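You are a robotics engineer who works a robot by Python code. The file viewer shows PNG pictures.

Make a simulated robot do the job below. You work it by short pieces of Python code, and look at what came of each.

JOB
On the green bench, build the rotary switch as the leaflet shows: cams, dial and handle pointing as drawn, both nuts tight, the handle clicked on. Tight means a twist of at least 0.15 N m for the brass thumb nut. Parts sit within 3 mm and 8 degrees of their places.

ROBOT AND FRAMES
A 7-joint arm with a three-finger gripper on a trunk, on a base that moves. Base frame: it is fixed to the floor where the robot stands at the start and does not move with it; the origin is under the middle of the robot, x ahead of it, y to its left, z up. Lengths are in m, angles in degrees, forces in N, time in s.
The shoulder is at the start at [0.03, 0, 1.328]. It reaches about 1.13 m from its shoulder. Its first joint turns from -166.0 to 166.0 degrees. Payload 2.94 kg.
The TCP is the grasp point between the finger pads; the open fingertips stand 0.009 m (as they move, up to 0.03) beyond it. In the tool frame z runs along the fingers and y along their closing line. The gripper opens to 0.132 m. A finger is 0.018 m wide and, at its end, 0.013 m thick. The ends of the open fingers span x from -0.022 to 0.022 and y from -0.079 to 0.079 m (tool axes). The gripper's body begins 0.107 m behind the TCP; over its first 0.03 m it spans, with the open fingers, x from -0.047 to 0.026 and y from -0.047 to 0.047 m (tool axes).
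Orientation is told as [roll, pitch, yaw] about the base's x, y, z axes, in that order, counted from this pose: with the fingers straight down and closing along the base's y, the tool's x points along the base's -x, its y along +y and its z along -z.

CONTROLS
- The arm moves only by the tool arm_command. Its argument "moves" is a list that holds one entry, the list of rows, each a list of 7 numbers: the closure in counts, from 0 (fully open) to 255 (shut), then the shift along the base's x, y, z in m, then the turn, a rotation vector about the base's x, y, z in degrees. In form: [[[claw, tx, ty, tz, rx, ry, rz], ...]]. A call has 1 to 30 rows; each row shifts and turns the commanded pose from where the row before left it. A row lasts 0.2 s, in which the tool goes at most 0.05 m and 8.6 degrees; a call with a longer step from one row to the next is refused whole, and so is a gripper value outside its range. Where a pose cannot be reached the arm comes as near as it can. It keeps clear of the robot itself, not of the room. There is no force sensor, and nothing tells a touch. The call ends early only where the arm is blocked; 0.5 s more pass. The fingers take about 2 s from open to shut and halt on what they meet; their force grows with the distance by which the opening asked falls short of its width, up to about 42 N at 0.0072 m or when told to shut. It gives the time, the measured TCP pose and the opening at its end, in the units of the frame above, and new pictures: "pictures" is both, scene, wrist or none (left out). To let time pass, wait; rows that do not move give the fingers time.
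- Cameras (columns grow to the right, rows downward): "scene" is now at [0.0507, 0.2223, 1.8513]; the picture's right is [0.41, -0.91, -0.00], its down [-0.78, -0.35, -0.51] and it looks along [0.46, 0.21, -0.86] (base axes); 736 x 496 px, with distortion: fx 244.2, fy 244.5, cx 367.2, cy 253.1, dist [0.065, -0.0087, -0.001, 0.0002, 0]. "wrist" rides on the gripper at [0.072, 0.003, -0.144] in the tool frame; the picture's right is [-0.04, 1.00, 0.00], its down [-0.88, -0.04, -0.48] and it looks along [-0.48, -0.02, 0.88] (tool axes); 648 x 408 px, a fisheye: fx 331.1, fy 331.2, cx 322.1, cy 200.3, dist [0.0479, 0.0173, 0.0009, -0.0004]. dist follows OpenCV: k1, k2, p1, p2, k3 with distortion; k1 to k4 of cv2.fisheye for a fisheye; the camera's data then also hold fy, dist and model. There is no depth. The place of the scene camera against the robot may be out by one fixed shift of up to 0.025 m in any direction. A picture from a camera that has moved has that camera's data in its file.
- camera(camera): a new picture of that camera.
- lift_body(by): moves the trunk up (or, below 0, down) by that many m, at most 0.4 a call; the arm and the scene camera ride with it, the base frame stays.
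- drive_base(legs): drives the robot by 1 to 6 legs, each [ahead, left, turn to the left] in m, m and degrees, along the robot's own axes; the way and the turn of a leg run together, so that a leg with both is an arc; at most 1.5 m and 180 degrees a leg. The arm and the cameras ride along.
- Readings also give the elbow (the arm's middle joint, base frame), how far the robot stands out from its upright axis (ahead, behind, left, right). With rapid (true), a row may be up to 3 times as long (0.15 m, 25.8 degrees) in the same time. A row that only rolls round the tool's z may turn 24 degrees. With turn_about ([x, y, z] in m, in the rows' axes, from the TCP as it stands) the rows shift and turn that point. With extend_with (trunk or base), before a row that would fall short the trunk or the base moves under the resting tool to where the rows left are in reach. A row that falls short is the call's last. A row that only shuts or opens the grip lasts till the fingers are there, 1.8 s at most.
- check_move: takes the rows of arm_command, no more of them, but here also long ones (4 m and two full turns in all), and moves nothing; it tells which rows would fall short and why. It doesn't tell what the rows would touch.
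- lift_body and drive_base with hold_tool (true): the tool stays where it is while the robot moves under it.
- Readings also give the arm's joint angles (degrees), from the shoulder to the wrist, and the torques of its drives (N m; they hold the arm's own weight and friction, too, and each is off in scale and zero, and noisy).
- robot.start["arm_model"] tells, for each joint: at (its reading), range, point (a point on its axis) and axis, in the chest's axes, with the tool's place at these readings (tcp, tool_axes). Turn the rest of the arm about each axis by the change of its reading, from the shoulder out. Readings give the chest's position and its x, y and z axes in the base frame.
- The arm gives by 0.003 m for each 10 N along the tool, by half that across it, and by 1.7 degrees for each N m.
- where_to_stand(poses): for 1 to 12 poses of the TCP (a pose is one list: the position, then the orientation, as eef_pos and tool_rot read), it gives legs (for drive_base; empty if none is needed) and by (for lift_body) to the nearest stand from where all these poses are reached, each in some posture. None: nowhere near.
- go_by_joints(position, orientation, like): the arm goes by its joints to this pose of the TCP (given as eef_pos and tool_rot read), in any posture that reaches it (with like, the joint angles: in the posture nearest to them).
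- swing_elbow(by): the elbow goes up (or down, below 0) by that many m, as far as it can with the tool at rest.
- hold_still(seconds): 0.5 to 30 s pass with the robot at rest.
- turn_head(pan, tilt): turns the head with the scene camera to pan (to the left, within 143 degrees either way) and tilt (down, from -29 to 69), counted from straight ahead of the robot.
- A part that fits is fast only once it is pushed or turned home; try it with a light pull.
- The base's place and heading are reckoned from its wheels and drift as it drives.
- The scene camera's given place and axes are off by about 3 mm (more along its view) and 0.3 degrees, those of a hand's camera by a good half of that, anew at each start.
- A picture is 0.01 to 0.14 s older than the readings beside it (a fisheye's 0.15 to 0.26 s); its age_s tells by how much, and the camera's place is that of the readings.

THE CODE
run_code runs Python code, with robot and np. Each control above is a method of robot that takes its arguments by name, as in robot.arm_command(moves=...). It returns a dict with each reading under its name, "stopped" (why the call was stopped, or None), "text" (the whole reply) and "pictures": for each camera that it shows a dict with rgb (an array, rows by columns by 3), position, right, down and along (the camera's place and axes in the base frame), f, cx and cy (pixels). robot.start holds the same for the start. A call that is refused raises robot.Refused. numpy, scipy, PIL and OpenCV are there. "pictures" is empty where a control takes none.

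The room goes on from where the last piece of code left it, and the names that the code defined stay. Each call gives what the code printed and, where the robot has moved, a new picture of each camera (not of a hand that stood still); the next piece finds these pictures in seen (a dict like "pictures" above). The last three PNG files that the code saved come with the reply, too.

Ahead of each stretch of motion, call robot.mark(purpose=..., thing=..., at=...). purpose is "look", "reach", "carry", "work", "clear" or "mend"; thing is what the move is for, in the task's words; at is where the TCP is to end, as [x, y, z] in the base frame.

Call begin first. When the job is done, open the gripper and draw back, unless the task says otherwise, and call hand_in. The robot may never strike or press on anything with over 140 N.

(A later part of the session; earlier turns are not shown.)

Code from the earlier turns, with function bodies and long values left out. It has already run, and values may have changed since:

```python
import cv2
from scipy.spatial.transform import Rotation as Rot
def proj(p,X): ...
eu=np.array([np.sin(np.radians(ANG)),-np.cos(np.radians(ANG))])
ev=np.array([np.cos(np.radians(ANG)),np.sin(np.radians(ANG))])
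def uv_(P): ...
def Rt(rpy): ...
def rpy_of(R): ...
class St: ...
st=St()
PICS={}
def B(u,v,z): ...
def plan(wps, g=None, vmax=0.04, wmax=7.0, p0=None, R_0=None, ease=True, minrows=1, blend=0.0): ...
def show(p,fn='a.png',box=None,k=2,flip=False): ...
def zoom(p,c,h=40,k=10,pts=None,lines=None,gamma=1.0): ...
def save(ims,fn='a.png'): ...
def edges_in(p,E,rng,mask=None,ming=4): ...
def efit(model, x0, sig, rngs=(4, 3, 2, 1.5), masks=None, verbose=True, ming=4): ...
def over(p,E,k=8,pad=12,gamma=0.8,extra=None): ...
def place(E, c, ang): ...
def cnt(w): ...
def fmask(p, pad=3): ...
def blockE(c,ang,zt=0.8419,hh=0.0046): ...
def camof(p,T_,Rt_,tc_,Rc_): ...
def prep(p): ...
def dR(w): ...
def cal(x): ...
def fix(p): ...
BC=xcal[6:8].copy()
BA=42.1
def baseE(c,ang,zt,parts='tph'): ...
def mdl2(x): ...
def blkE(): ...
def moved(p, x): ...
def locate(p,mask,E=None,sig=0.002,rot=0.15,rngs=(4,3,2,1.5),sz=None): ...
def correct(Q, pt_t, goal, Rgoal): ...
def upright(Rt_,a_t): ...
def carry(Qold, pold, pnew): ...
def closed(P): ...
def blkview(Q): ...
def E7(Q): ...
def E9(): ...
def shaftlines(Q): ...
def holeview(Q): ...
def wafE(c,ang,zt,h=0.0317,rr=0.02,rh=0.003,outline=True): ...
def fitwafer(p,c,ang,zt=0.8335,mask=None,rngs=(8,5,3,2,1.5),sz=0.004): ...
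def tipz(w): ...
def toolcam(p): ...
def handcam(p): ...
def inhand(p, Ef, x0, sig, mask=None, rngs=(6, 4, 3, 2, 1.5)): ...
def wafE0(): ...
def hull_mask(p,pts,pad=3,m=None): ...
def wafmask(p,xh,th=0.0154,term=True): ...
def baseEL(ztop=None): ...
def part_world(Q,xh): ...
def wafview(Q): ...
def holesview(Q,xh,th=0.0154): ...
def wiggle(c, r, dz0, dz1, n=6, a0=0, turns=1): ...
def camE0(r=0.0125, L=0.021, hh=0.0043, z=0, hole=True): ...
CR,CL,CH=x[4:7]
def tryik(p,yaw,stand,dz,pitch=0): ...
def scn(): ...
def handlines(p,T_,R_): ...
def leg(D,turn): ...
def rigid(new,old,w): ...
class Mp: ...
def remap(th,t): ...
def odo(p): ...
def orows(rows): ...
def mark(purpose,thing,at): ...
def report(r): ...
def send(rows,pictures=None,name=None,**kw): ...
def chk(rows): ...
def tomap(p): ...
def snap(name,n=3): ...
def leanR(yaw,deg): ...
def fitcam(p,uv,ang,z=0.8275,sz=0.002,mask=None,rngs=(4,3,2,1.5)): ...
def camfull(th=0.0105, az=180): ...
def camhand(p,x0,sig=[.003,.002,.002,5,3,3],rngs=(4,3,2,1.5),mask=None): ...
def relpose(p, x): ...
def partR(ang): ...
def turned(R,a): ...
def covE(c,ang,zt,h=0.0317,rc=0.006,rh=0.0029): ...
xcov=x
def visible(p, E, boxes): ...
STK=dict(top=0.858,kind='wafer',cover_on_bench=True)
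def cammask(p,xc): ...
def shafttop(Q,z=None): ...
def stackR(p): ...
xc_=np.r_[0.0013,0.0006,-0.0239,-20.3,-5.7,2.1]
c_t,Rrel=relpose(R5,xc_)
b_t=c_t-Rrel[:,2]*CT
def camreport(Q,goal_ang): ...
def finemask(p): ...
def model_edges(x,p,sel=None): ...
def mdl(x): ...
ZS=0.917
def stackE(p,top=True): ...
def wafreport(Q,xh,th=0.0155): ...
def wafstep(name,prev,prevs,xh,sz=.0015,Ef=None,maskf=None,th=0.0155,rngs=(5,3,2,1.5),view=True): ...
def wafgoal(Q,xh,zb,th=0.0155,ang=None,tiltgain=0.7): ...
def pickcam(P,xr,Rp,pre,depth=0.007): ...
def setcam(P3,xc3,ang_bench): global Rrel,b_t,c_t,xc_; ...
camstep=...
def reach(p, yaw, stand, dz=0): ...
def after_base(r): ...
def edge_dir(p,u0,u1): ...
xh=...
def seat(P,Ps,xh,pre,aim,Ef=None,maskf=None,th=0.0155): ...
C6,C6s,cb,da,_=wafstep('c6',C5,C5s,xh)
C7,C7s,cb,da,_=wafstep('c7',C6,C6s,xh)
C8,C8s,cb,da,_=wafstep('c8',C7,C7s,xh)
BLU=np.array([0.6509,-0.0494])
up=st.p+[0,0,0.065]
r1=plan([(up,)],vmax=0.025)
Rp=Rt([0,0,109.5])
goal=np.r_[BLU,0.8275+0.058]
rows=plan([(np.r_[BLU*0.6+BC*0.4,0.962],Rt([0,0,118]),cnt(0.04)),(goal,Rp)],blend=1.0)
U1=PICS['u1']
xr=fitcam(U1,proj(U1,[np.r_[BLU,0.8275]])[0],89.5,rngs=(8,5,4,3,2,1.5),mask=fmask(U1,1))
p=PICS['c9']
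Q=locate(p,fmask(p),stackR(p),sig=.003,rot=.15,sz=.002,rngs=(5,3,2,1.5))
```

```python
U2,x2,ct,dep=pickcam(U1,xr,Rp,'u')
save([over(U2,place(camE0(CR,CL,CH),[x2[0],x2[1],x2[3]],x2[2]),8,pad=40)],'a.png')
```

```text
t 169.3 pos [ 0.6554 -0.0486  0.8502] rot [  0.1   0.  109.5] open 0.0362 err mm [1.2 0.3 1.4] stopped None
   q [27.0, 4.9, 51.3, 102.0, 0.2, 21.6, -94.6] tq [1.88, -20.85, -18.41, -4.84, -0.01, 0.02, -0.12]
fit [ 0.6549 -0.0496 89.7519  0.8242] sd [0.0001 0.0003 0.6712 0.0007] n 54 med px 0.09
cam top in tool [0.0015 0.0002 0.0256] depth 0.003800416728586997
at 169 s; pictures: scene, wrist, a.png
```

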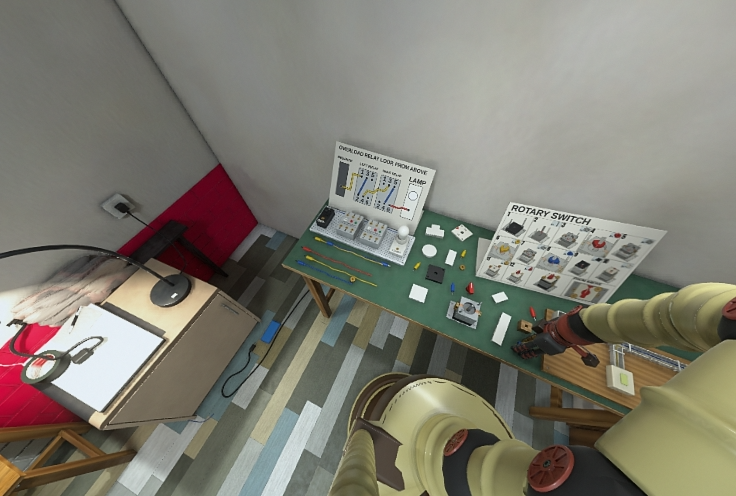

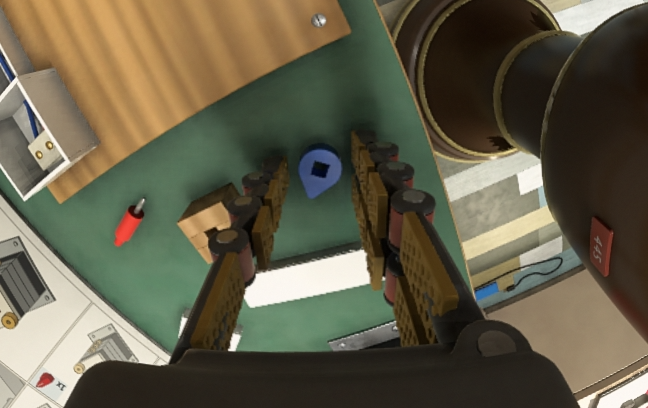

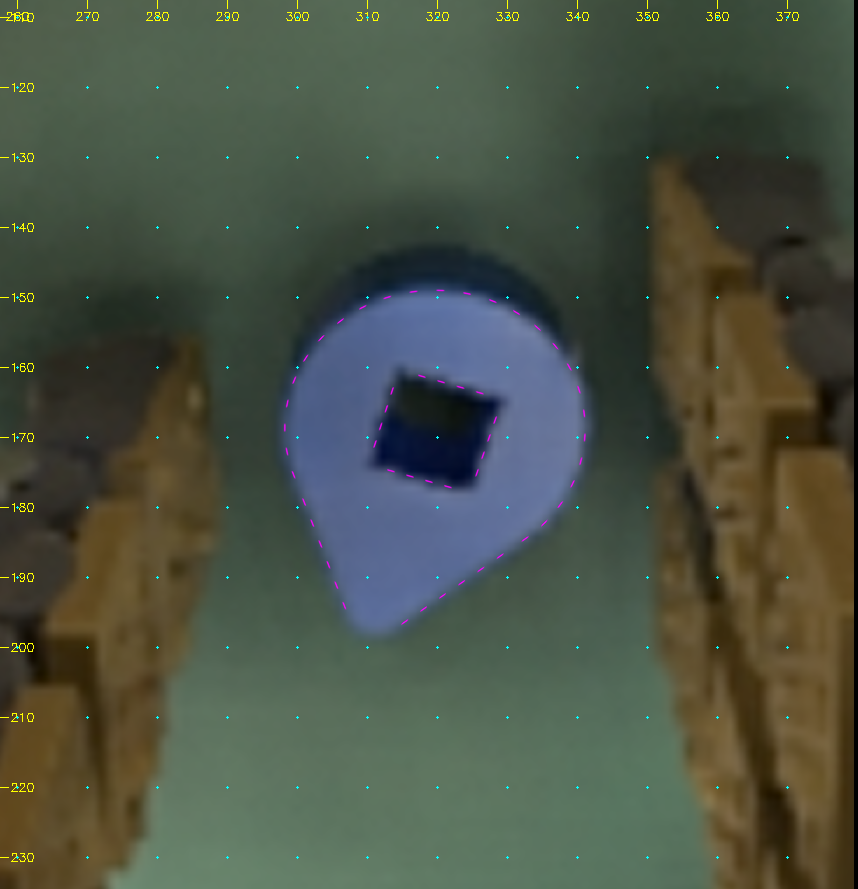

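```python
for nm,ang in [('r2',None),('y2',None),('u2',89.5)]:
    p=PICS[nm]; q=handcam(p)
    for a0 in (20,-20,160,-160,200):
        pass
    best=None
    for a0 in (20,-20,160,200):
        try:
            E0=camE0(CR,CL,CH)
            x=efit(lambda x:[(q,place(E0,[x[0],x[1],x[3]],x[2]))],[.001,.0006,a0,-.024],[.003,.003,8,.004],rngs=(6,4,3,2,1.5),masks=[fmask(p,1)],verbose=False)
            O=edges_in(q,place(E0,[x[0],x[1],x[3]],x[2]),1.0,None,4)
            sc=O[2].sum()
            if best is None or sc>best[0]: best=(sc,x)
        except Exception as e: print(e)
    print(nm,best)
ims=[zoom(PICS[n],(320,170),(48,55),5,gamma=.7) for n in ('r2','y2','u2')]
save(ims,'a.png')
```

```text
r2 (np.int64(54), array([  0.0033,  -0.0004, -19.934 ,  -0.0269]))
y2 (np.int64(54), array([ 0.0026,  0.    , 20.8348, -0.0279]))
u2 (np.int64(54), array([ -0.0015,   0.0002, -19.4432,  -0.0257]))
at 169 s; pictures: a.png
```

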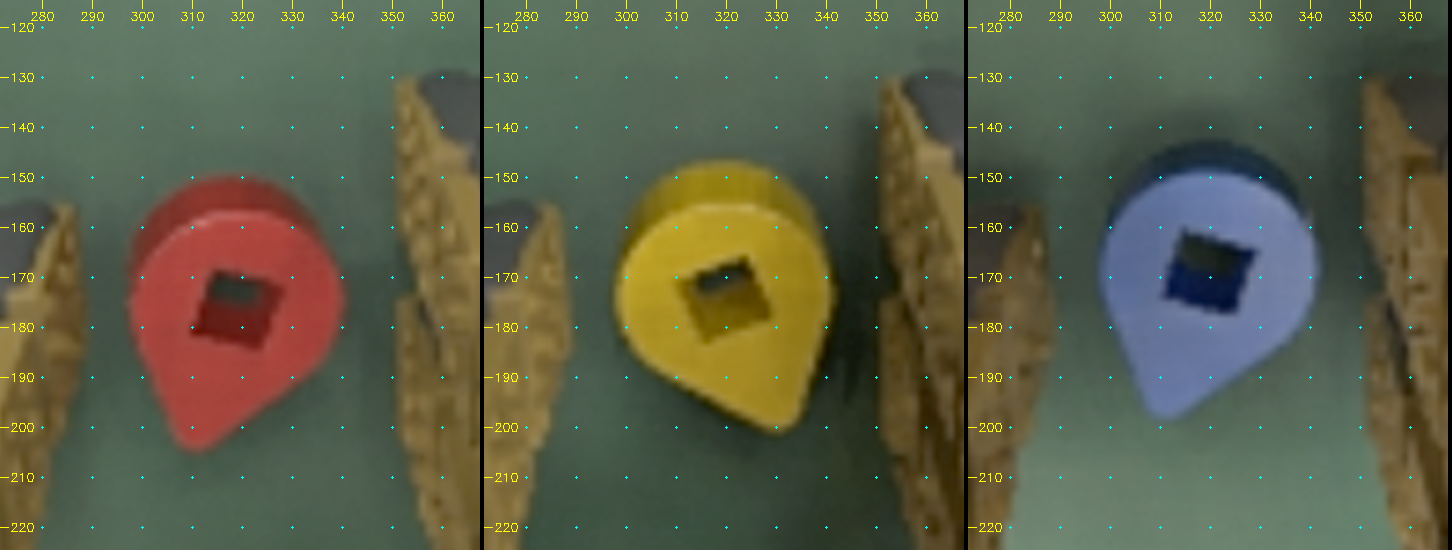

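```python
send([[cnt(0.019),0,0,0,0,0,0],[cnt(0.019),0,0,0,0,0,0]],name='u3')
U3=PICS['u3']
xc3,q,E=camhand(U3,[-.0005,.0006,-.024,-20,0,0])
save([over(q,E,10)],'a.png')
setcam(U3,xc3,x2[2])
```

```text
t 170.9 pos [ 0.6554 -0.0489  0.8498] rot [  0.1   0.  109.5] open 0.0236 err mm [ 1.2 -0.   1. ] stopped None
   q [27.0, 5.0, 51.4, 102.0, 0.2, 21.7, -94.6] tq [1.86, -21.03, -18.68, -4.84, 0.01, 0.19, -0.13]
fit [ -0.0017   0.0003  -0.0208 -18.6874   0.46     1.7687] sd [0.0003 0.0001 0.0007 0.6792 1.2324 0.7414] n 63 med px 0.14
fit vs bench [ 1.8416  0.0689 -1.006 ]
[ -0.0017   0.0003  -0.0208 -18.6874   0.0926   0.5321]
at 171 s; pictures: scene, wrist, a.png
```

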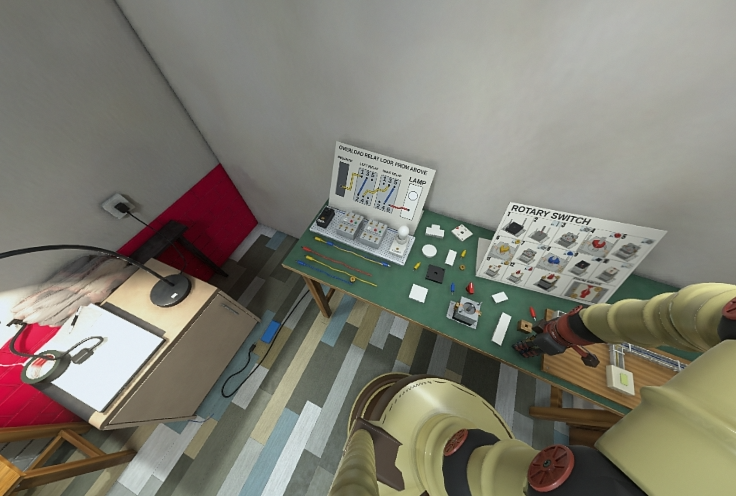

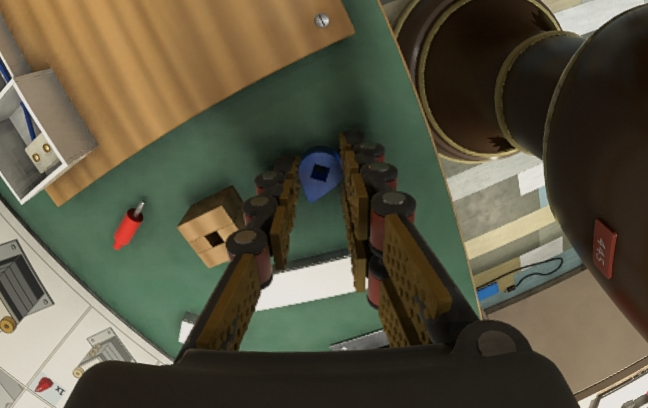

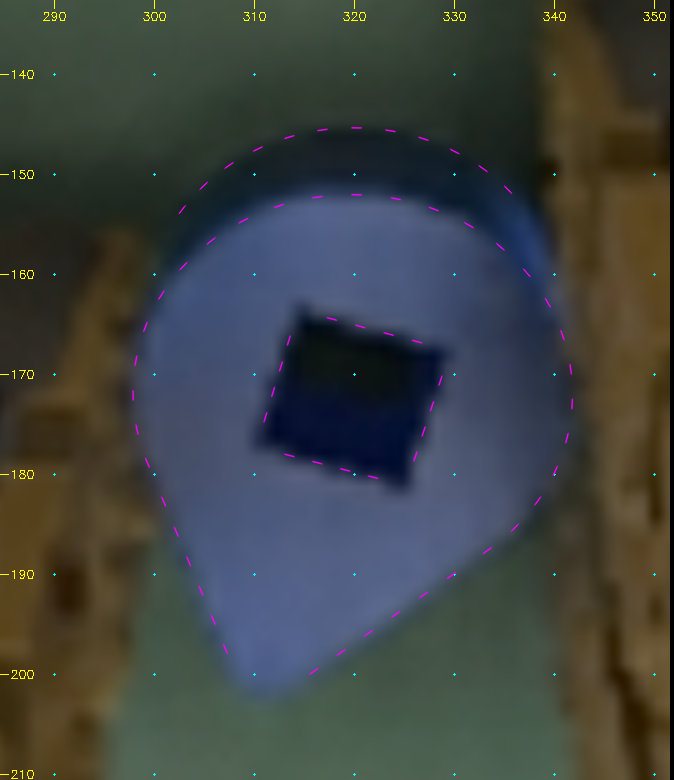

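```python
xc3,q,E=camhand(U3,[-.001,.0004,-.0225,-19,0,0],sig=[.003,.002,.0004,5,1,1])
setcam(U3,xc3,x2[2])
ang=BA-90
SH=np.r_[BC,ZS]; Rg=partR(ang)@Rrel.T; print(rpy_of(Rg))
pg=SH+[0,0,.010]-Rg@b_t+np.array([0.001,0,0])
y0=rpy_of(st.R)[2]
wps=[(st.p+[0,0,0.03],),(np.r_[st.p[:2]*0.85+pg[:2]*0.15,0.95],Rt([0,0,y0-35])),(np.r_[st.p[:2]*0.3+pg[:2]*0.7,pg[2]+0.02],Rt([0,0,y0-100])),(pg+[0,0,0.012],Rg),(pg,)]
rows=plan(wps,vmax=0.03,wmax=7.5,blend=0.7)
print(len(rows),chk(rows))
mark('carry','blue cam',np.r_[BC,0.9215])
send(rows,name='u4')
U4,U4s,b=camstep('u4',None,None,ang,rot=.15,sz=.002)
```

```text
fit [ -0.0011   0.0003  -0.0222 -18.6011   0.039    0.7275] sd [0.0002 0.0001 0.0004 0.6929 0.8288 0.6271] n 63 med px 0.18
fit vs bench [ 0.7199  0.1237 -1.0917]
[ -0.0011   0.0003  -0.0222 -18.6011  -0.0397   0.2223]
[  0.0397  -0.2223 -29.2994]
every row is in reach
22 True
t 176.4 pos [0.5419 0.1172 0.9592] rot [  0.2  -0.1 -29.1] open 0.0236 err mm [ 0.4 -0.2  0.2] stopped None
   q [-1.0, -7.3, 43.9, 110.1, 0.1, 33.0, 72.1] tq [1.83, -16.5, -19.19, -7.85, 0.02, 0.17, -0.13]
fit [-0.0035  0.0011  0.0005  0.4479  0.4206 -0.2031] sd [0.0001 0.0002 0.0004 0.0902 0.0892 0.0448] n 95 med px 0.17
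tcp [0.5382 0.1184 0.9597] cmd [0.5416 0.1174 0.959 ] true-cmd mm [-3.4  1.   0.7] rpy [  0.31   0.56 -29.3 ]
cam bottom above tip mm 10.7 offset uv mm [-2.81 -1.12] angle err -0.0 tilt [ 0.55 -0.62]
at 176 s; pictures: scene, wrist, a.png
```

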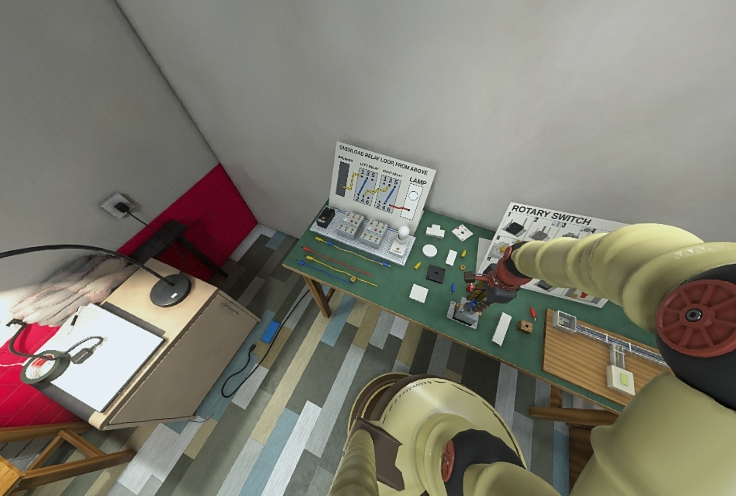

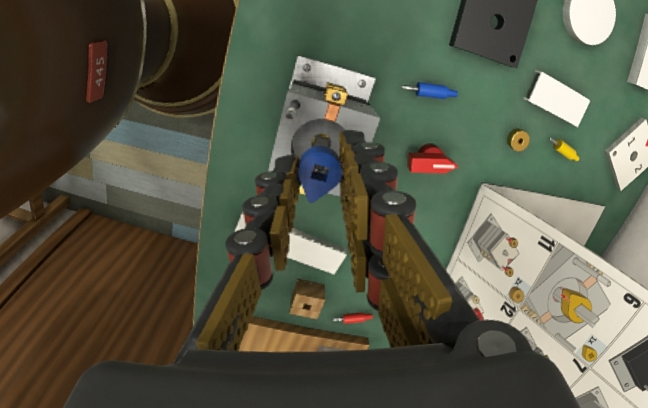

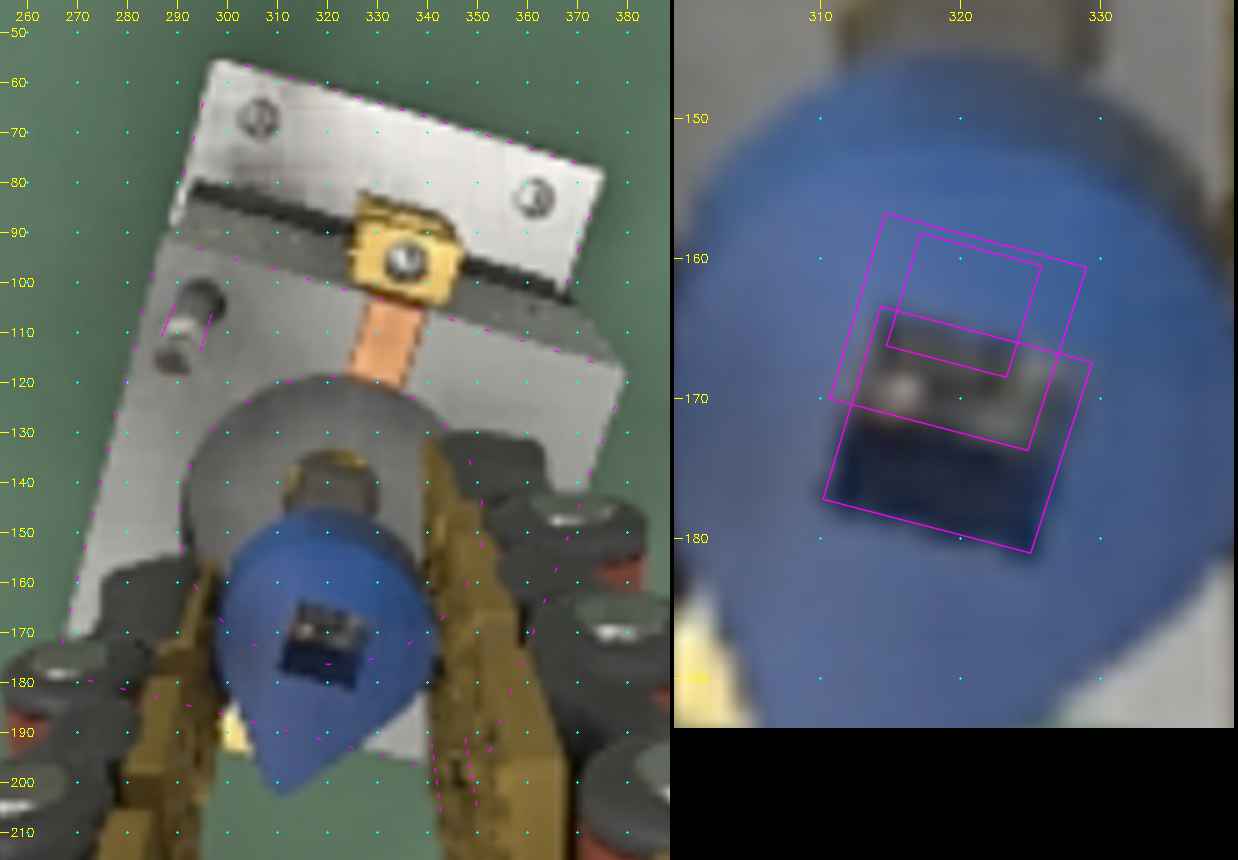

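```python
x4,q,E=camhand(U4,xc_,sig=[.003,.002,.003,3,1,1],mask=fmask(U4,0))
print(xc_)
save([over(q,E,10)],'b.png')
xm=(np.array(x4)+xc_)/2; print(xm)
```

```text
fit [ -0.0019   0.0002  -0.0201 -18.7881  -0.0203   0.3092] sd [0.0003 0.0001 0.0007 0.6665 0.7672 0.5898] n 57 med px 0.12
[ -0.0011   0.0003  -0.0222 -18.6011  -0.0397   0.2223]
[ -0.0015   0.0002  -0.0211 -18.6946  -0.03     0.2658]
at 176 s; pictures: b.png
```

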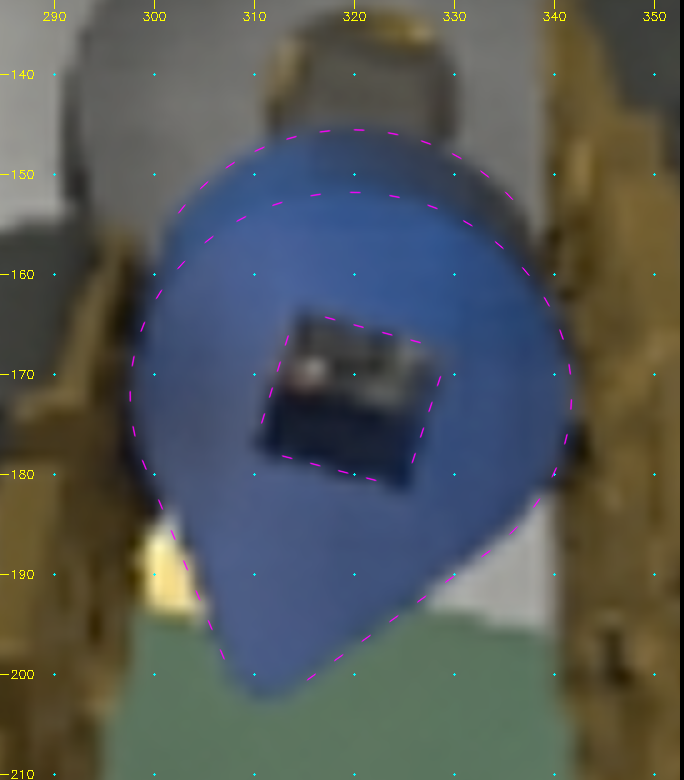

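```python
Rg=partR(ang)@Rrel.T
w=Rot.from_matrix(Rg@U4s['Rt'].T).as_rotvec()*0.5; Rg2=Rot.from_rotvec(w).as_matrix()@U4s['Rt']
p_,R_=correct(U4s,b_t,SH+[0,0,0.0012],Rg2)
send(plan([(p_+[0,0,0.004],R_),(p_,)],vmax=0.004),name='u5')
U5,U5s,b=camstep('u5',U4,U4s,ang)
```

```text
t 177.8 pos [0.5438 0.1173 0.9506] rot [  0.   -0.5 -29.1] open 0.0236 err mm [-0.3  1.1  1. ] stopped None
   q [-1.0, -6.5, 44.7, 109.8, -1.0, 31.7, 73.0] tq [1.84, -17.46, -19.06, -7.46, 0.18, 0.1, -0.21]
fit [ 0.0018 -0.0028  0.0008  0.1042  0.0873  0.0123] sd [0.0001 0.0001 0.0003 0.0707 0.0692 0.0407] n 97 med px 0.16
tcp [0.5418 0.1157 0.9516] cmd [0.5441 0.1162 0.9496] true-cmd mm [-2.3 -0.6  2.1] rpy [  0.22   0.17 -29.28]
cam bottom above tip mm 2.6 offset uv mm [ 1.9  -0.22] angle err 0.02 tilt [ 0.26 -0.35]
at 178 s; pictures: scene, wrist, a.png
```

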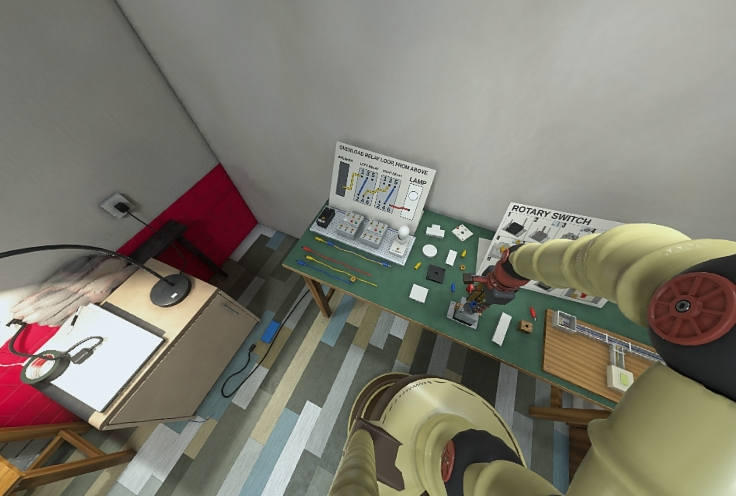

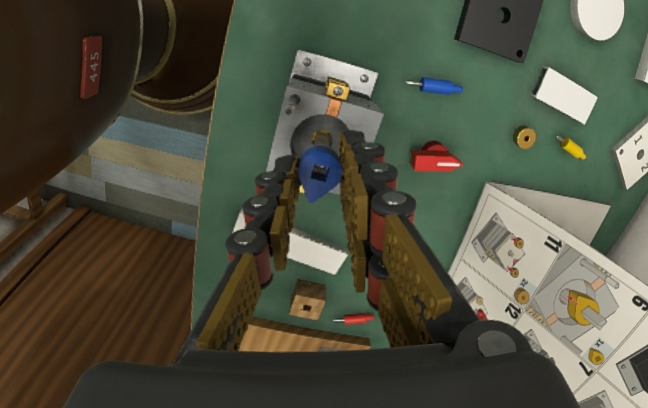

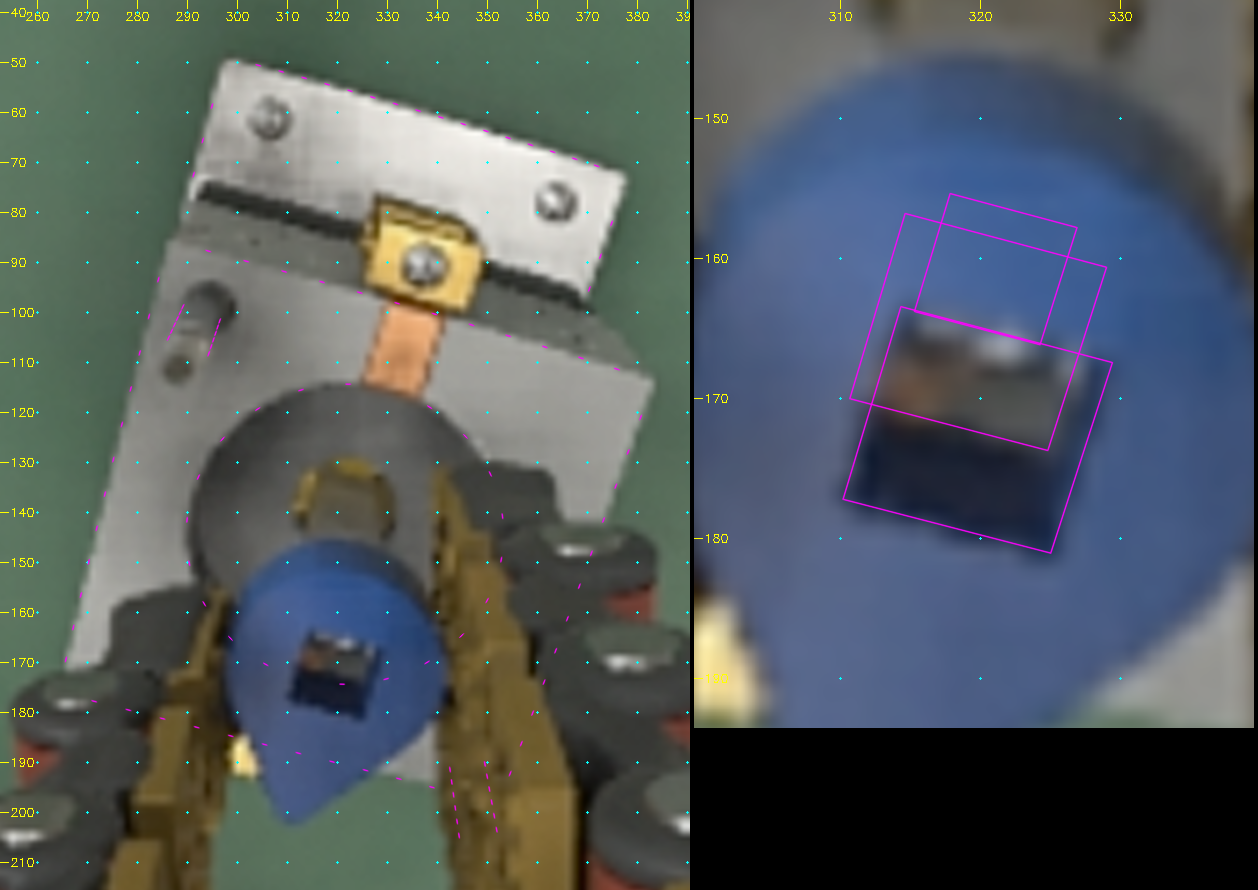

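```python
send(plan([(st.p+B(-0.0018,0.0002,-0.0005),),(st.p+B(-0.0018,0.0002,-0.004),)],vmax=0.002),name='u6')
U6,U6s,b=camstep('u6',U5,U5s,ang)
```

```text
t 179.0 pos [0.5435 0.1178 0.9472] rot [  0.   -0.5 -29.1] open 0.0236 err mm [0.5 0.1 1.6] stopped None
   q [-1.2, -6.1, 44.9, 109.6, -1.0, 31.3, 73.2] tq [1.55, -16.84, -18.98, -7.57, 0.04, 0.02, -0.15]
fit [0.0003 0.0008 0.0003 0.0917 0.005  0.0576] sd [0.0001 0.0001 0.0003 0.0706 0.0683 0.0406] n 96 med px 0.15
tcp [0.5412 0.1172 0.9481] cmd [0.5431 0.1177 0.9456] true-cmd mm [-1.9 -0.5  2.5] rpy [  0.24   0.25 -29.27]
cam bottom above tip mm -0.9 offset uv mm [0.26 0.38] angle err 0.03 tilt [ 0.32 -0.41]
at 179 s; pictures: scene, wrist, a.png
```

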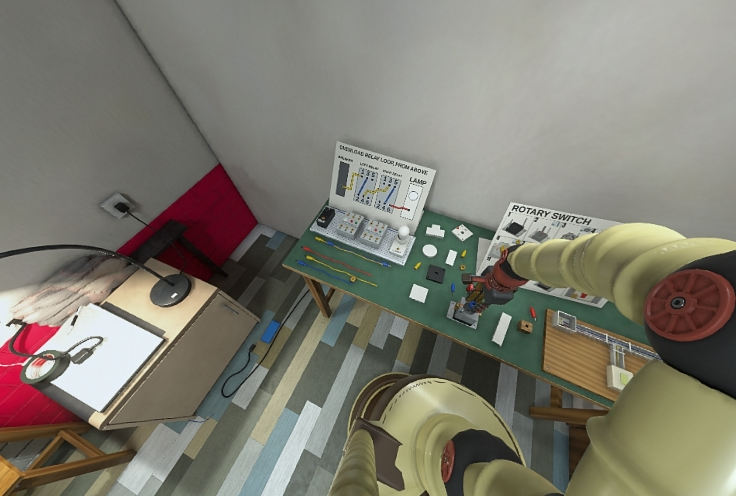

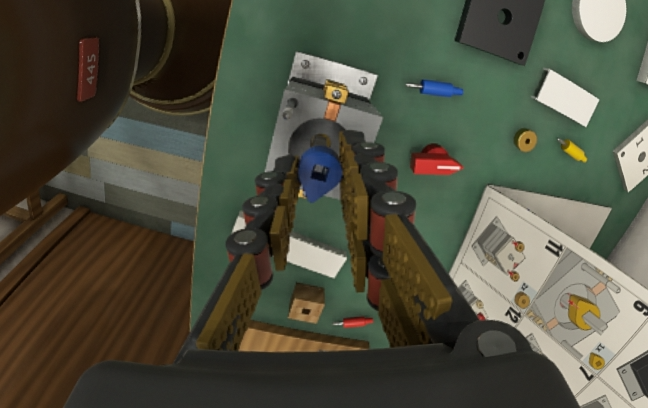

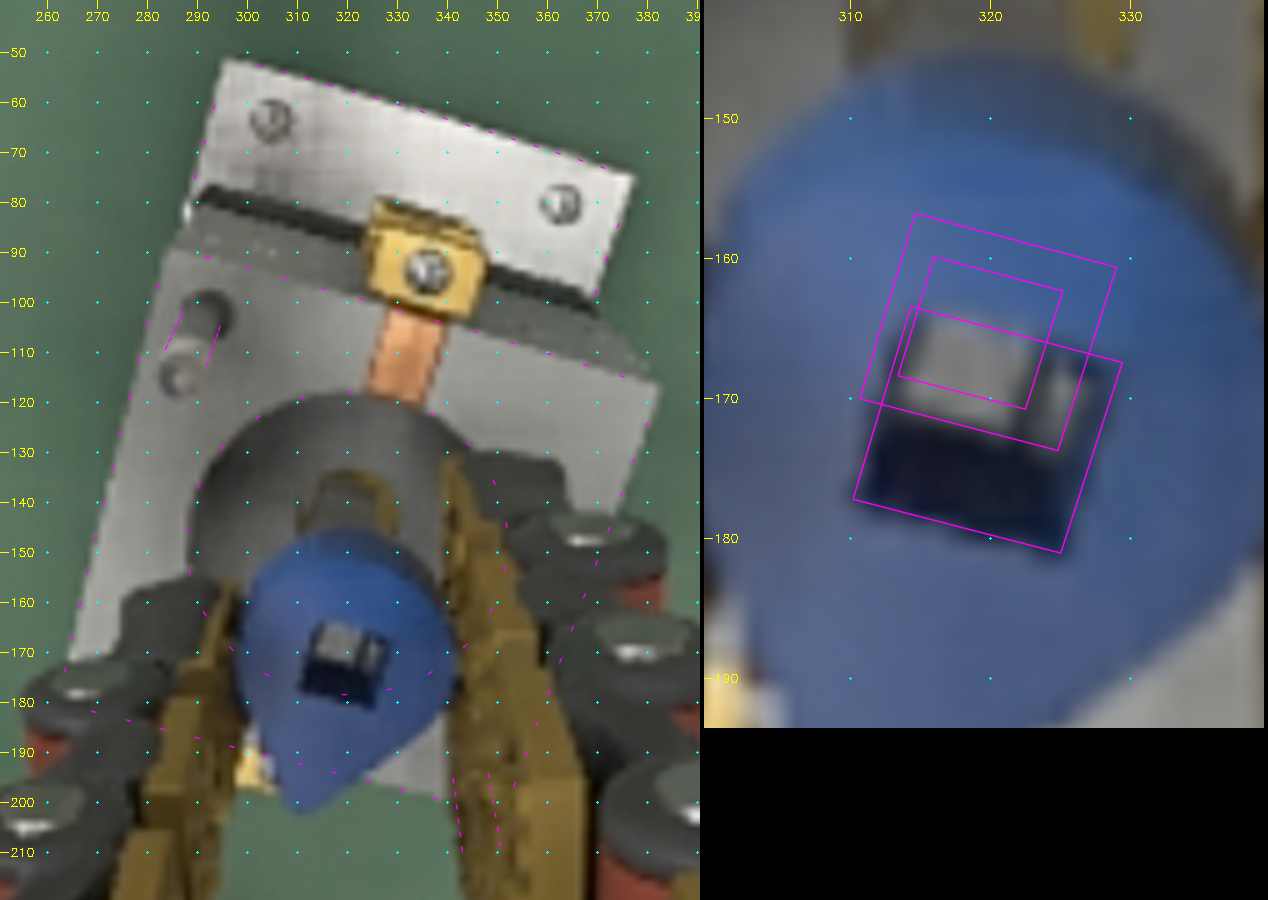

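```python
send(plan([(st.p+B(0,-0.0003,-0.011),)],vmax=0.004),name='u7')
U7,U7s,b=camstep('u7',U6,U6s,ang)
if U7s['T'][2]-st.p[2]<0.0035:
    send(plan([(st.p+[0,0,0.9212-U7s['T'][2]],)],vmax=0.006),name='u8')
    U8,U8s,b=camstep('u8',U7,U7s,ang)
```

```text
t 180.4 pos [0.5422 0.1186 0.9354] rot [  0.   -0.5 -29.1] open 0.0236 err mm [-0.6  1.1  0.8] stopped None
   q [-1.3, -5.2, 45.7, 109.3, -1.1, 29.8, 73.4] tq [1.33, -17.47, -18.91, -7.21, 0.11, 0.04, -0.14]
fit [ 0.0001  0.0002 -0.0005  0.0266  0.0671 -0.008 ] sd [0.0001 0.0001 0.0003 0.069  0.0664 0.0405] n 94 med px 0.16
tcp [0.5407 0.1181 0.9367] cmd [0.5429 0.1175 0.9346] true-cmd mm [-2.2  0.6  2.2] rpy [  0.28   0.3  -29.3 ]
cam bottom above tip mm -12.3 offset uv mm [-0.75  0.58] angle err 0.0 tilt [ 0.33 -0.46]
t 181.7 pos [0.5429 0.1184 0.9183] rot [  0.   -0.5 -29.1] open 0.0236 err mm [ 0.1  0.9 -0.7] stopped None
   q [-1.3, -3.7, 46.8, 108.7, -1.2, 27.8, 73.4] tq [1.17, -18.62, -18.84, -6.45, 0.14, 0.0, -0.14]
fit [-0.0009  0.0004  0.0021  0.0488 -0.0053 -0.0014] sd [0.0001 0.0001 0.0002 0.0668 0.064  0.0397] n 91 med px 0.11
tcp [0.5405 0.1179 0.9224] cmd [0.5429 0.1175 0.919 ] true-cmd mm [-2.4  0.4  3.3] rpy [  0.32   0.29 -29.29]
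cam bottom above tip mm -26.6 offset uv mm [-0.77  0.35] angle err 0.01 tilt [ 0.31 -0.49]
at 182 s; pictures: scene, wrist, a.png
```

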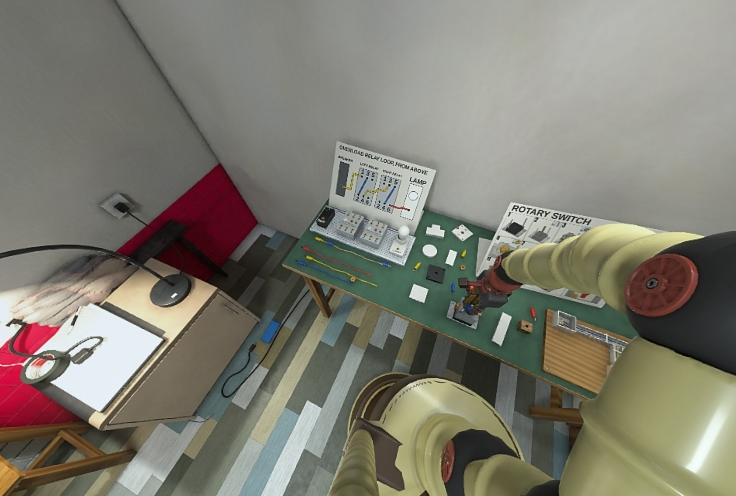

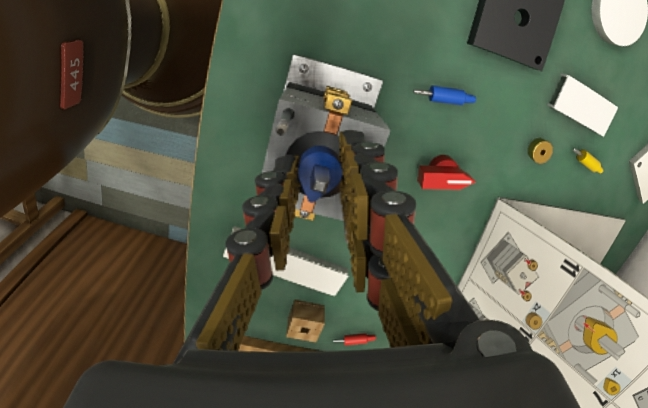

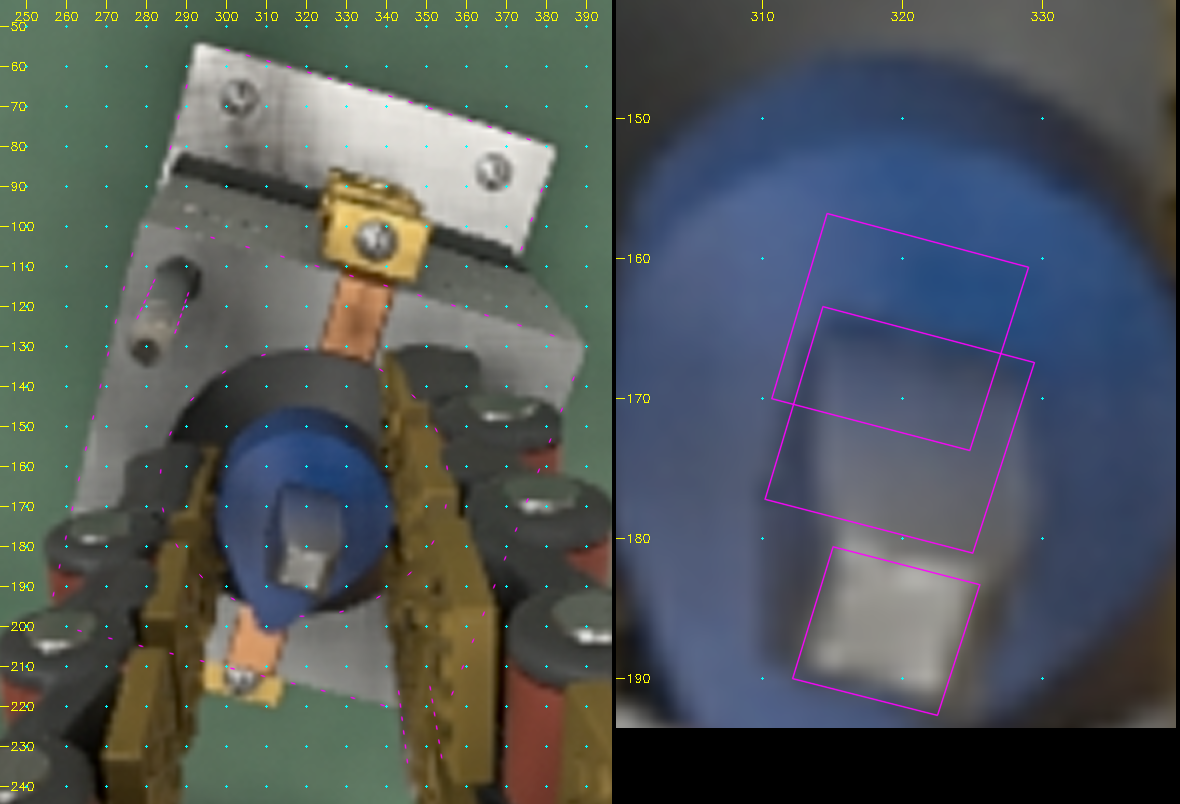

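```python
mark('clear','blue cam',st.p+[0,0,0.05])
send([[cnt(0.032),0,0,0,0,0,0],[cnt(0.032),0,0,0,0,0,0]])
send(plan([(st.p+[0,0,0.05],)],vmax=0.02),name='u9')
p=PICS['u9']; U9s=locate(carry(U8s,U8,p),fmask(p),stackR(p),sig=.003,rot=.15,sz=.002,rngs=(5,3,2,1.5))
Ec=place(camE0(CR,CL,CH),[*BC,0.888],BA-90)
save([over(U9s,np.concatenate([stackR(U9s),Ec]),6)],'b.png')
print(xcov)
show(p,'a.png',k=2)
```

```text
t 182.9 pos [0.5425 0.1179 0.9199] rot [ -0.1  -0.6 -29.1] open 0.0323 err mm [-0.3  0.4  0.9] stopped None
   q [-1.4, -3.7, 46.8, 108.7, -1.3, 28.0, 73.6] tq [2.01, -17.9, -18.95, -6.52, 0.12, 0.11, -0.17]
t 184.3 pos [0.5421 0.1179 0.9696] rot [  0.   -0.6 -29.1] open 0.0323 err mm [-0.7  0.4  0.6] stopped None
   q [-1.3, -7.8, 43.1, 110.2, -1.1, 34.2, 73.3] tq [1.93, -16.3, -19.1, -8.18, 0.15, 0.18, -0.2]
fit [ 0.0019  0.0006 -0.0038 -0.0298 -0.0042 -0.0069] sd [0.0001 0.0002 0.0003 0.084  0.0798 0.0446] n 117 med px 0.14
tcp [0.5415 0.1186 0.969 ] cmd [0.5429 0.1175 0.969 ] true-cmd mm [-1.4  1.1 -0.1] rpy [  0.3    0.22 -29.27]
[ 0.5353  0.2934 46.4567  0.8299  0.0318  0.0062]
at 184 s; pictures: scene, wrist, b.png, a.png
```

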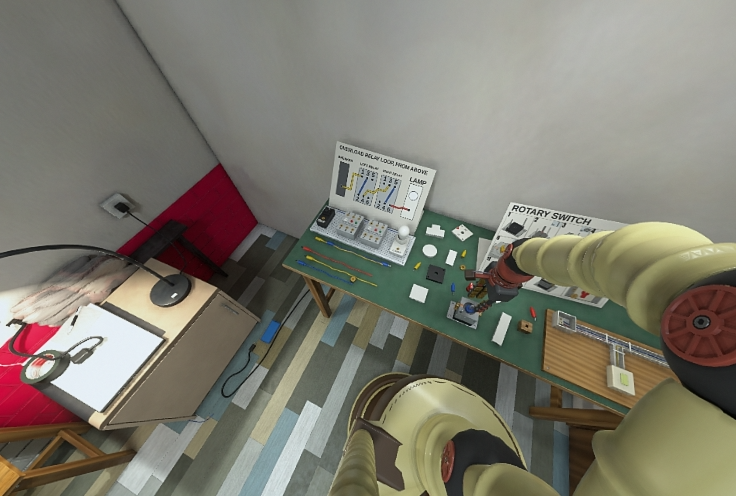

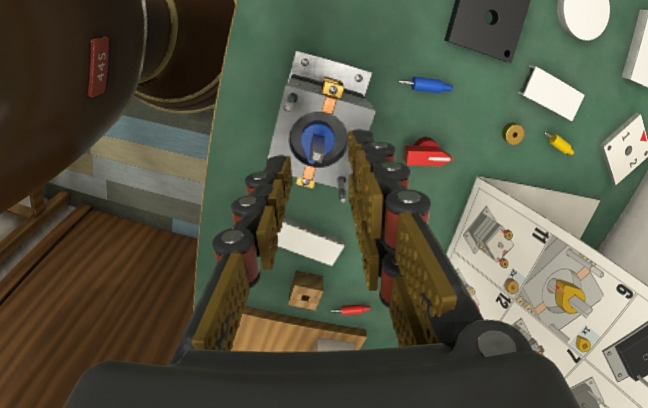

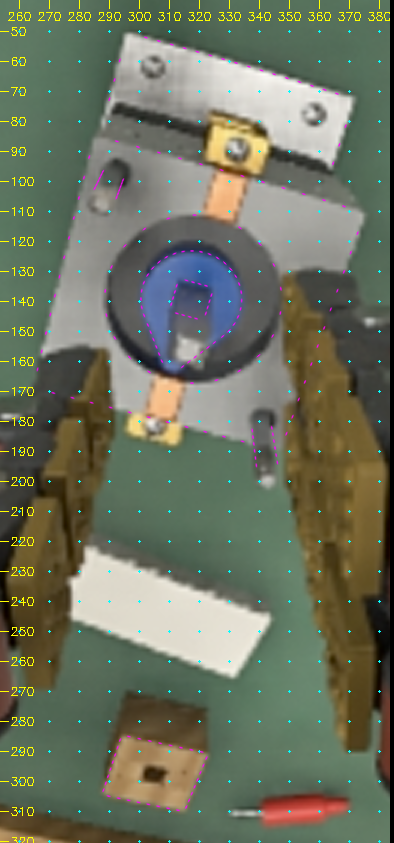

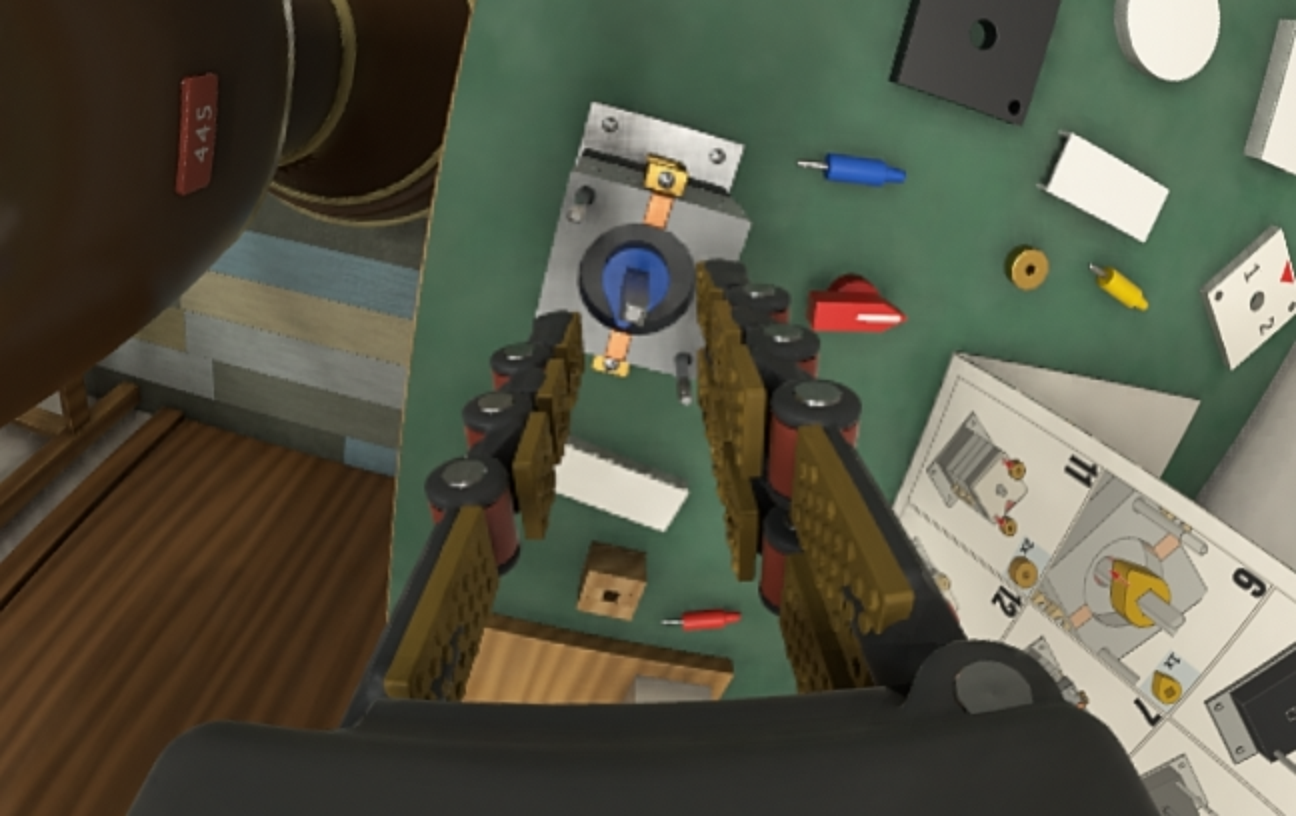

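```python
p=PICS['c9']; C9s=locate(p,fmask(p),stackR(p),sig=.003,rot=.15,sz=.002,rngs=(5,3,2,1.5))
x=efit(lambda x:[(q,covE(x[:2],x[2],x[3],x[4],x[5])) for q in (U9s,U8s,U6s)],xcov,[.003,.003,2,.002,.0002,.0003],rngs=(6,4,3,2,1.5)); xcov2=x
print(uv_(x[:2]))
save([over(U8s,covE(x[:2],x[2],x[3],x[4],x[5]),6,pad=30)],'a.png')
# top-down mosaic of the bench from U9s at z=0.826
def ortho(p,u0,u1,v0,v1,z,res=0.0004):
    us=np.arange(u0,u1,res); vs=np.arange(v1,v0,-res); UU,VV=np.meshgrid(us,vs)
    P=UU.reshape(-1,1)*np.r_[eu[:2],0]+VV.reshape(-1,1)*np.r_[ev[:2],0]+[0,0,z]
    q=proj(p,P).astype(np.float32); im=cv2.remap(p['rgb'],q[:,0].reshape(UU.shape),q[:,1].reshape(UU.shape),cv2.INTER_CUBIC)
    for u in np.arange(np.ceil(u0/0.02)*0.02,u1,0.02):
        X=int(round((u-u0)/res)); cv2.line(im,(X,0),(X,8),(255,255,0),1); cv2.putText(im,'%.2f'%u,(X-14,20),0,0.4,(255,255,0),1)
        for v in np.arange(np.ceil(v0/0.02)*0.02,v1,0.02): cv2.circle(im,(X,int(round((v1-v)/res))),1,(0,255,255),-1)
    for v in np.arange(np.ceil(v0/0.02)*0.02,v1,0.02):
        Y=int(round((v1-v)/res)); cv2.putText(im,'%.2f'%v,(2,Y+4),0,0.4,(255,255,0),1)
    return im
print(B(1,0,0),eu,ev)
save([ortho(U9s,0.05,0.35,0.48,0.92,0.828,0.0005),ortho(C9s,0.05,0.35,0.48,0.92,0.828,0.0005)],'b.png')
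```

```text
fit [-0.0029  0.0005  0.      0.046   0.0966 -0.1518] sd [0.0002 0.0002 0.0003 0.1062 0.0987 0.1061] n 111 med px 0.17
tcp [0.5399 0.1157 0.9678] cmd [0.5422 0.1167 0.9686] true-cmd mm [-2.3 -1.  -0.8] rpy [  0.09   0.1  132.14]
fit [ 0.5353  0.2938 47.018   0.8321  0.0322  0.0063] sd [0.0002 0.0005 0.1824 0.0008 0.0001 0.0001] n 128 med px 0.28
[0.1388 0.5947]
[ 0.6678 -0.7443  0.    ] [ 0.6678 -0.7443] [0.7443 0.6678]
at 184 s; pictures: a.png, b.png
```

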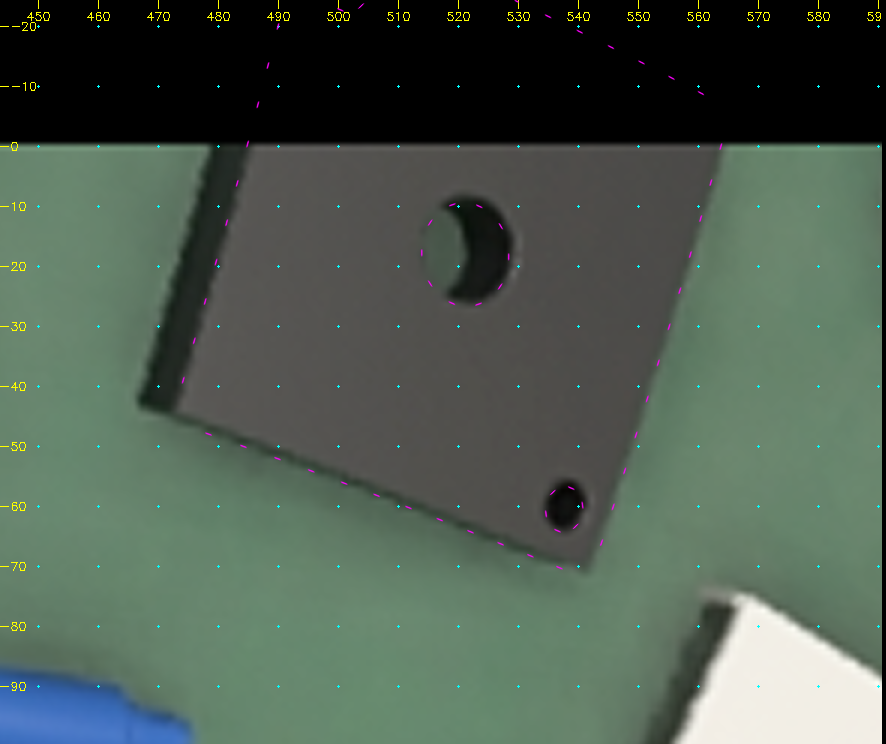

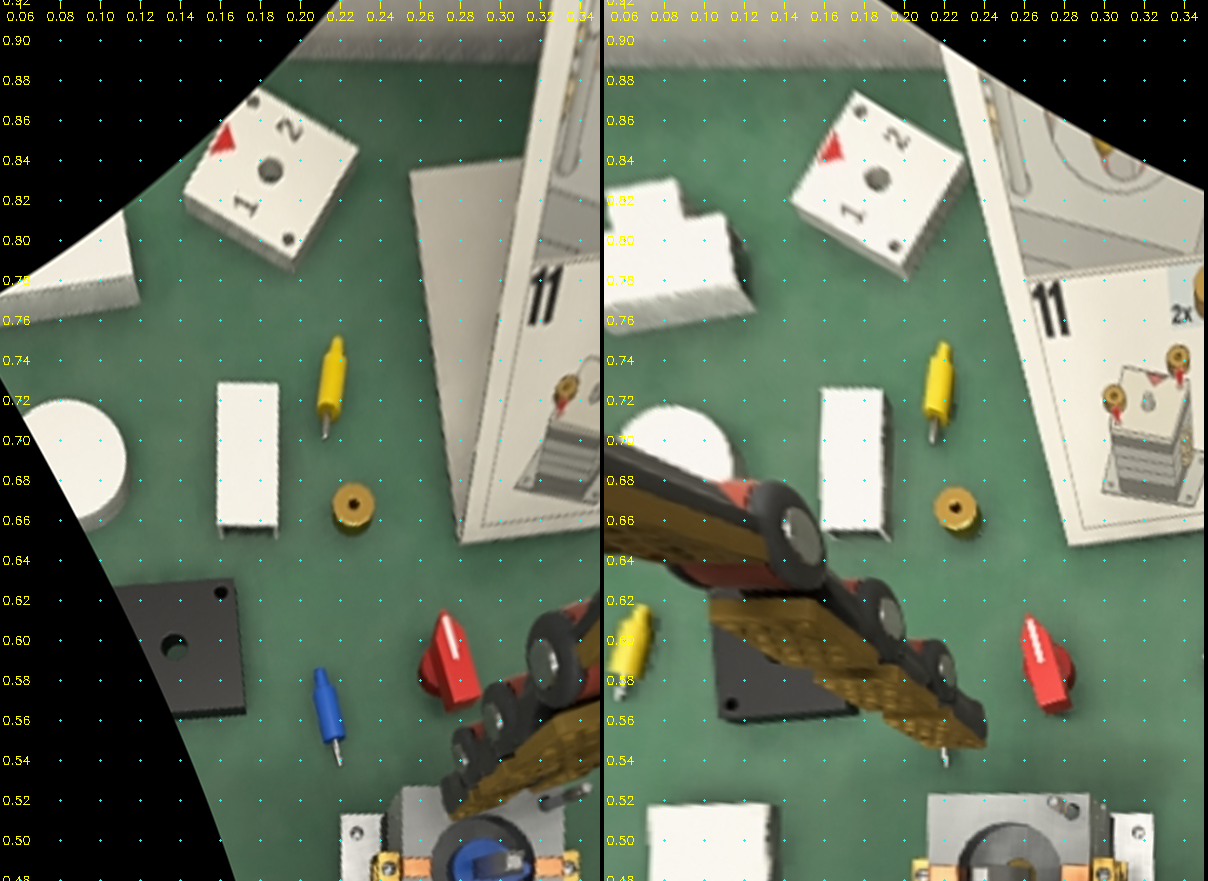

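```python
COV=xcov2[:2].copy(); Rp=Rt([0,0,46.8-90])
off=np.array([0.0015,-0.0008,0])
goal=np.r_[COV,0.893]+off
rows=plan([(np.r_[COV*0.55+BC*0.45,0.965],Rt([0,0,-37]),cnt(0.080)),(goal+[0,0,0.02],Rp),(goal,)],blend=1.0,vmax=0.035)
print(chk(rows))
mark('reach','cover',np.r_[COV,0.851])
send(rows,name='k1')
K1=PICS['k1']
x=efit(lambda x:[(K1,covE(x[:2],x[2],x[3],x[4],x[5]))],[*COV,46.8,0.830,0.0318,0.0062],[.004,.004,2,.004,.00005,.0003],rngs=(8,6,4,3,2,1.5),masks=[fmask(K1,1)]); xk=x
save([over(K1,covE(x[:2],x[2],x[3],x[4],x[5]),7,pad=25,gamma=0.6)],'a.png')
```

```text
every row is in reach
True
t 186.3 pos [0.5367 0.2938 0.8947] rot [  0.    0.  -43.3] open 0.0793 err mm [-0.1  0.8  1.7] stopped None
   q [-15.3, 14.2, 41.9, 89.4, -0.2, 34.2, 100.8] tq [2.1, -25.64, -21.02, -7.98, 0.16, 0.04, -0.2]
fit [ 0.5379  0.2937 46.9462  0.8263  0.0318  0.0066] sd [0.0001 0.0001 0.2004 0.0005 0.     0.0001] n 57 med px 0.21
at 186 s; pictures: scene, wrist, a.png
```

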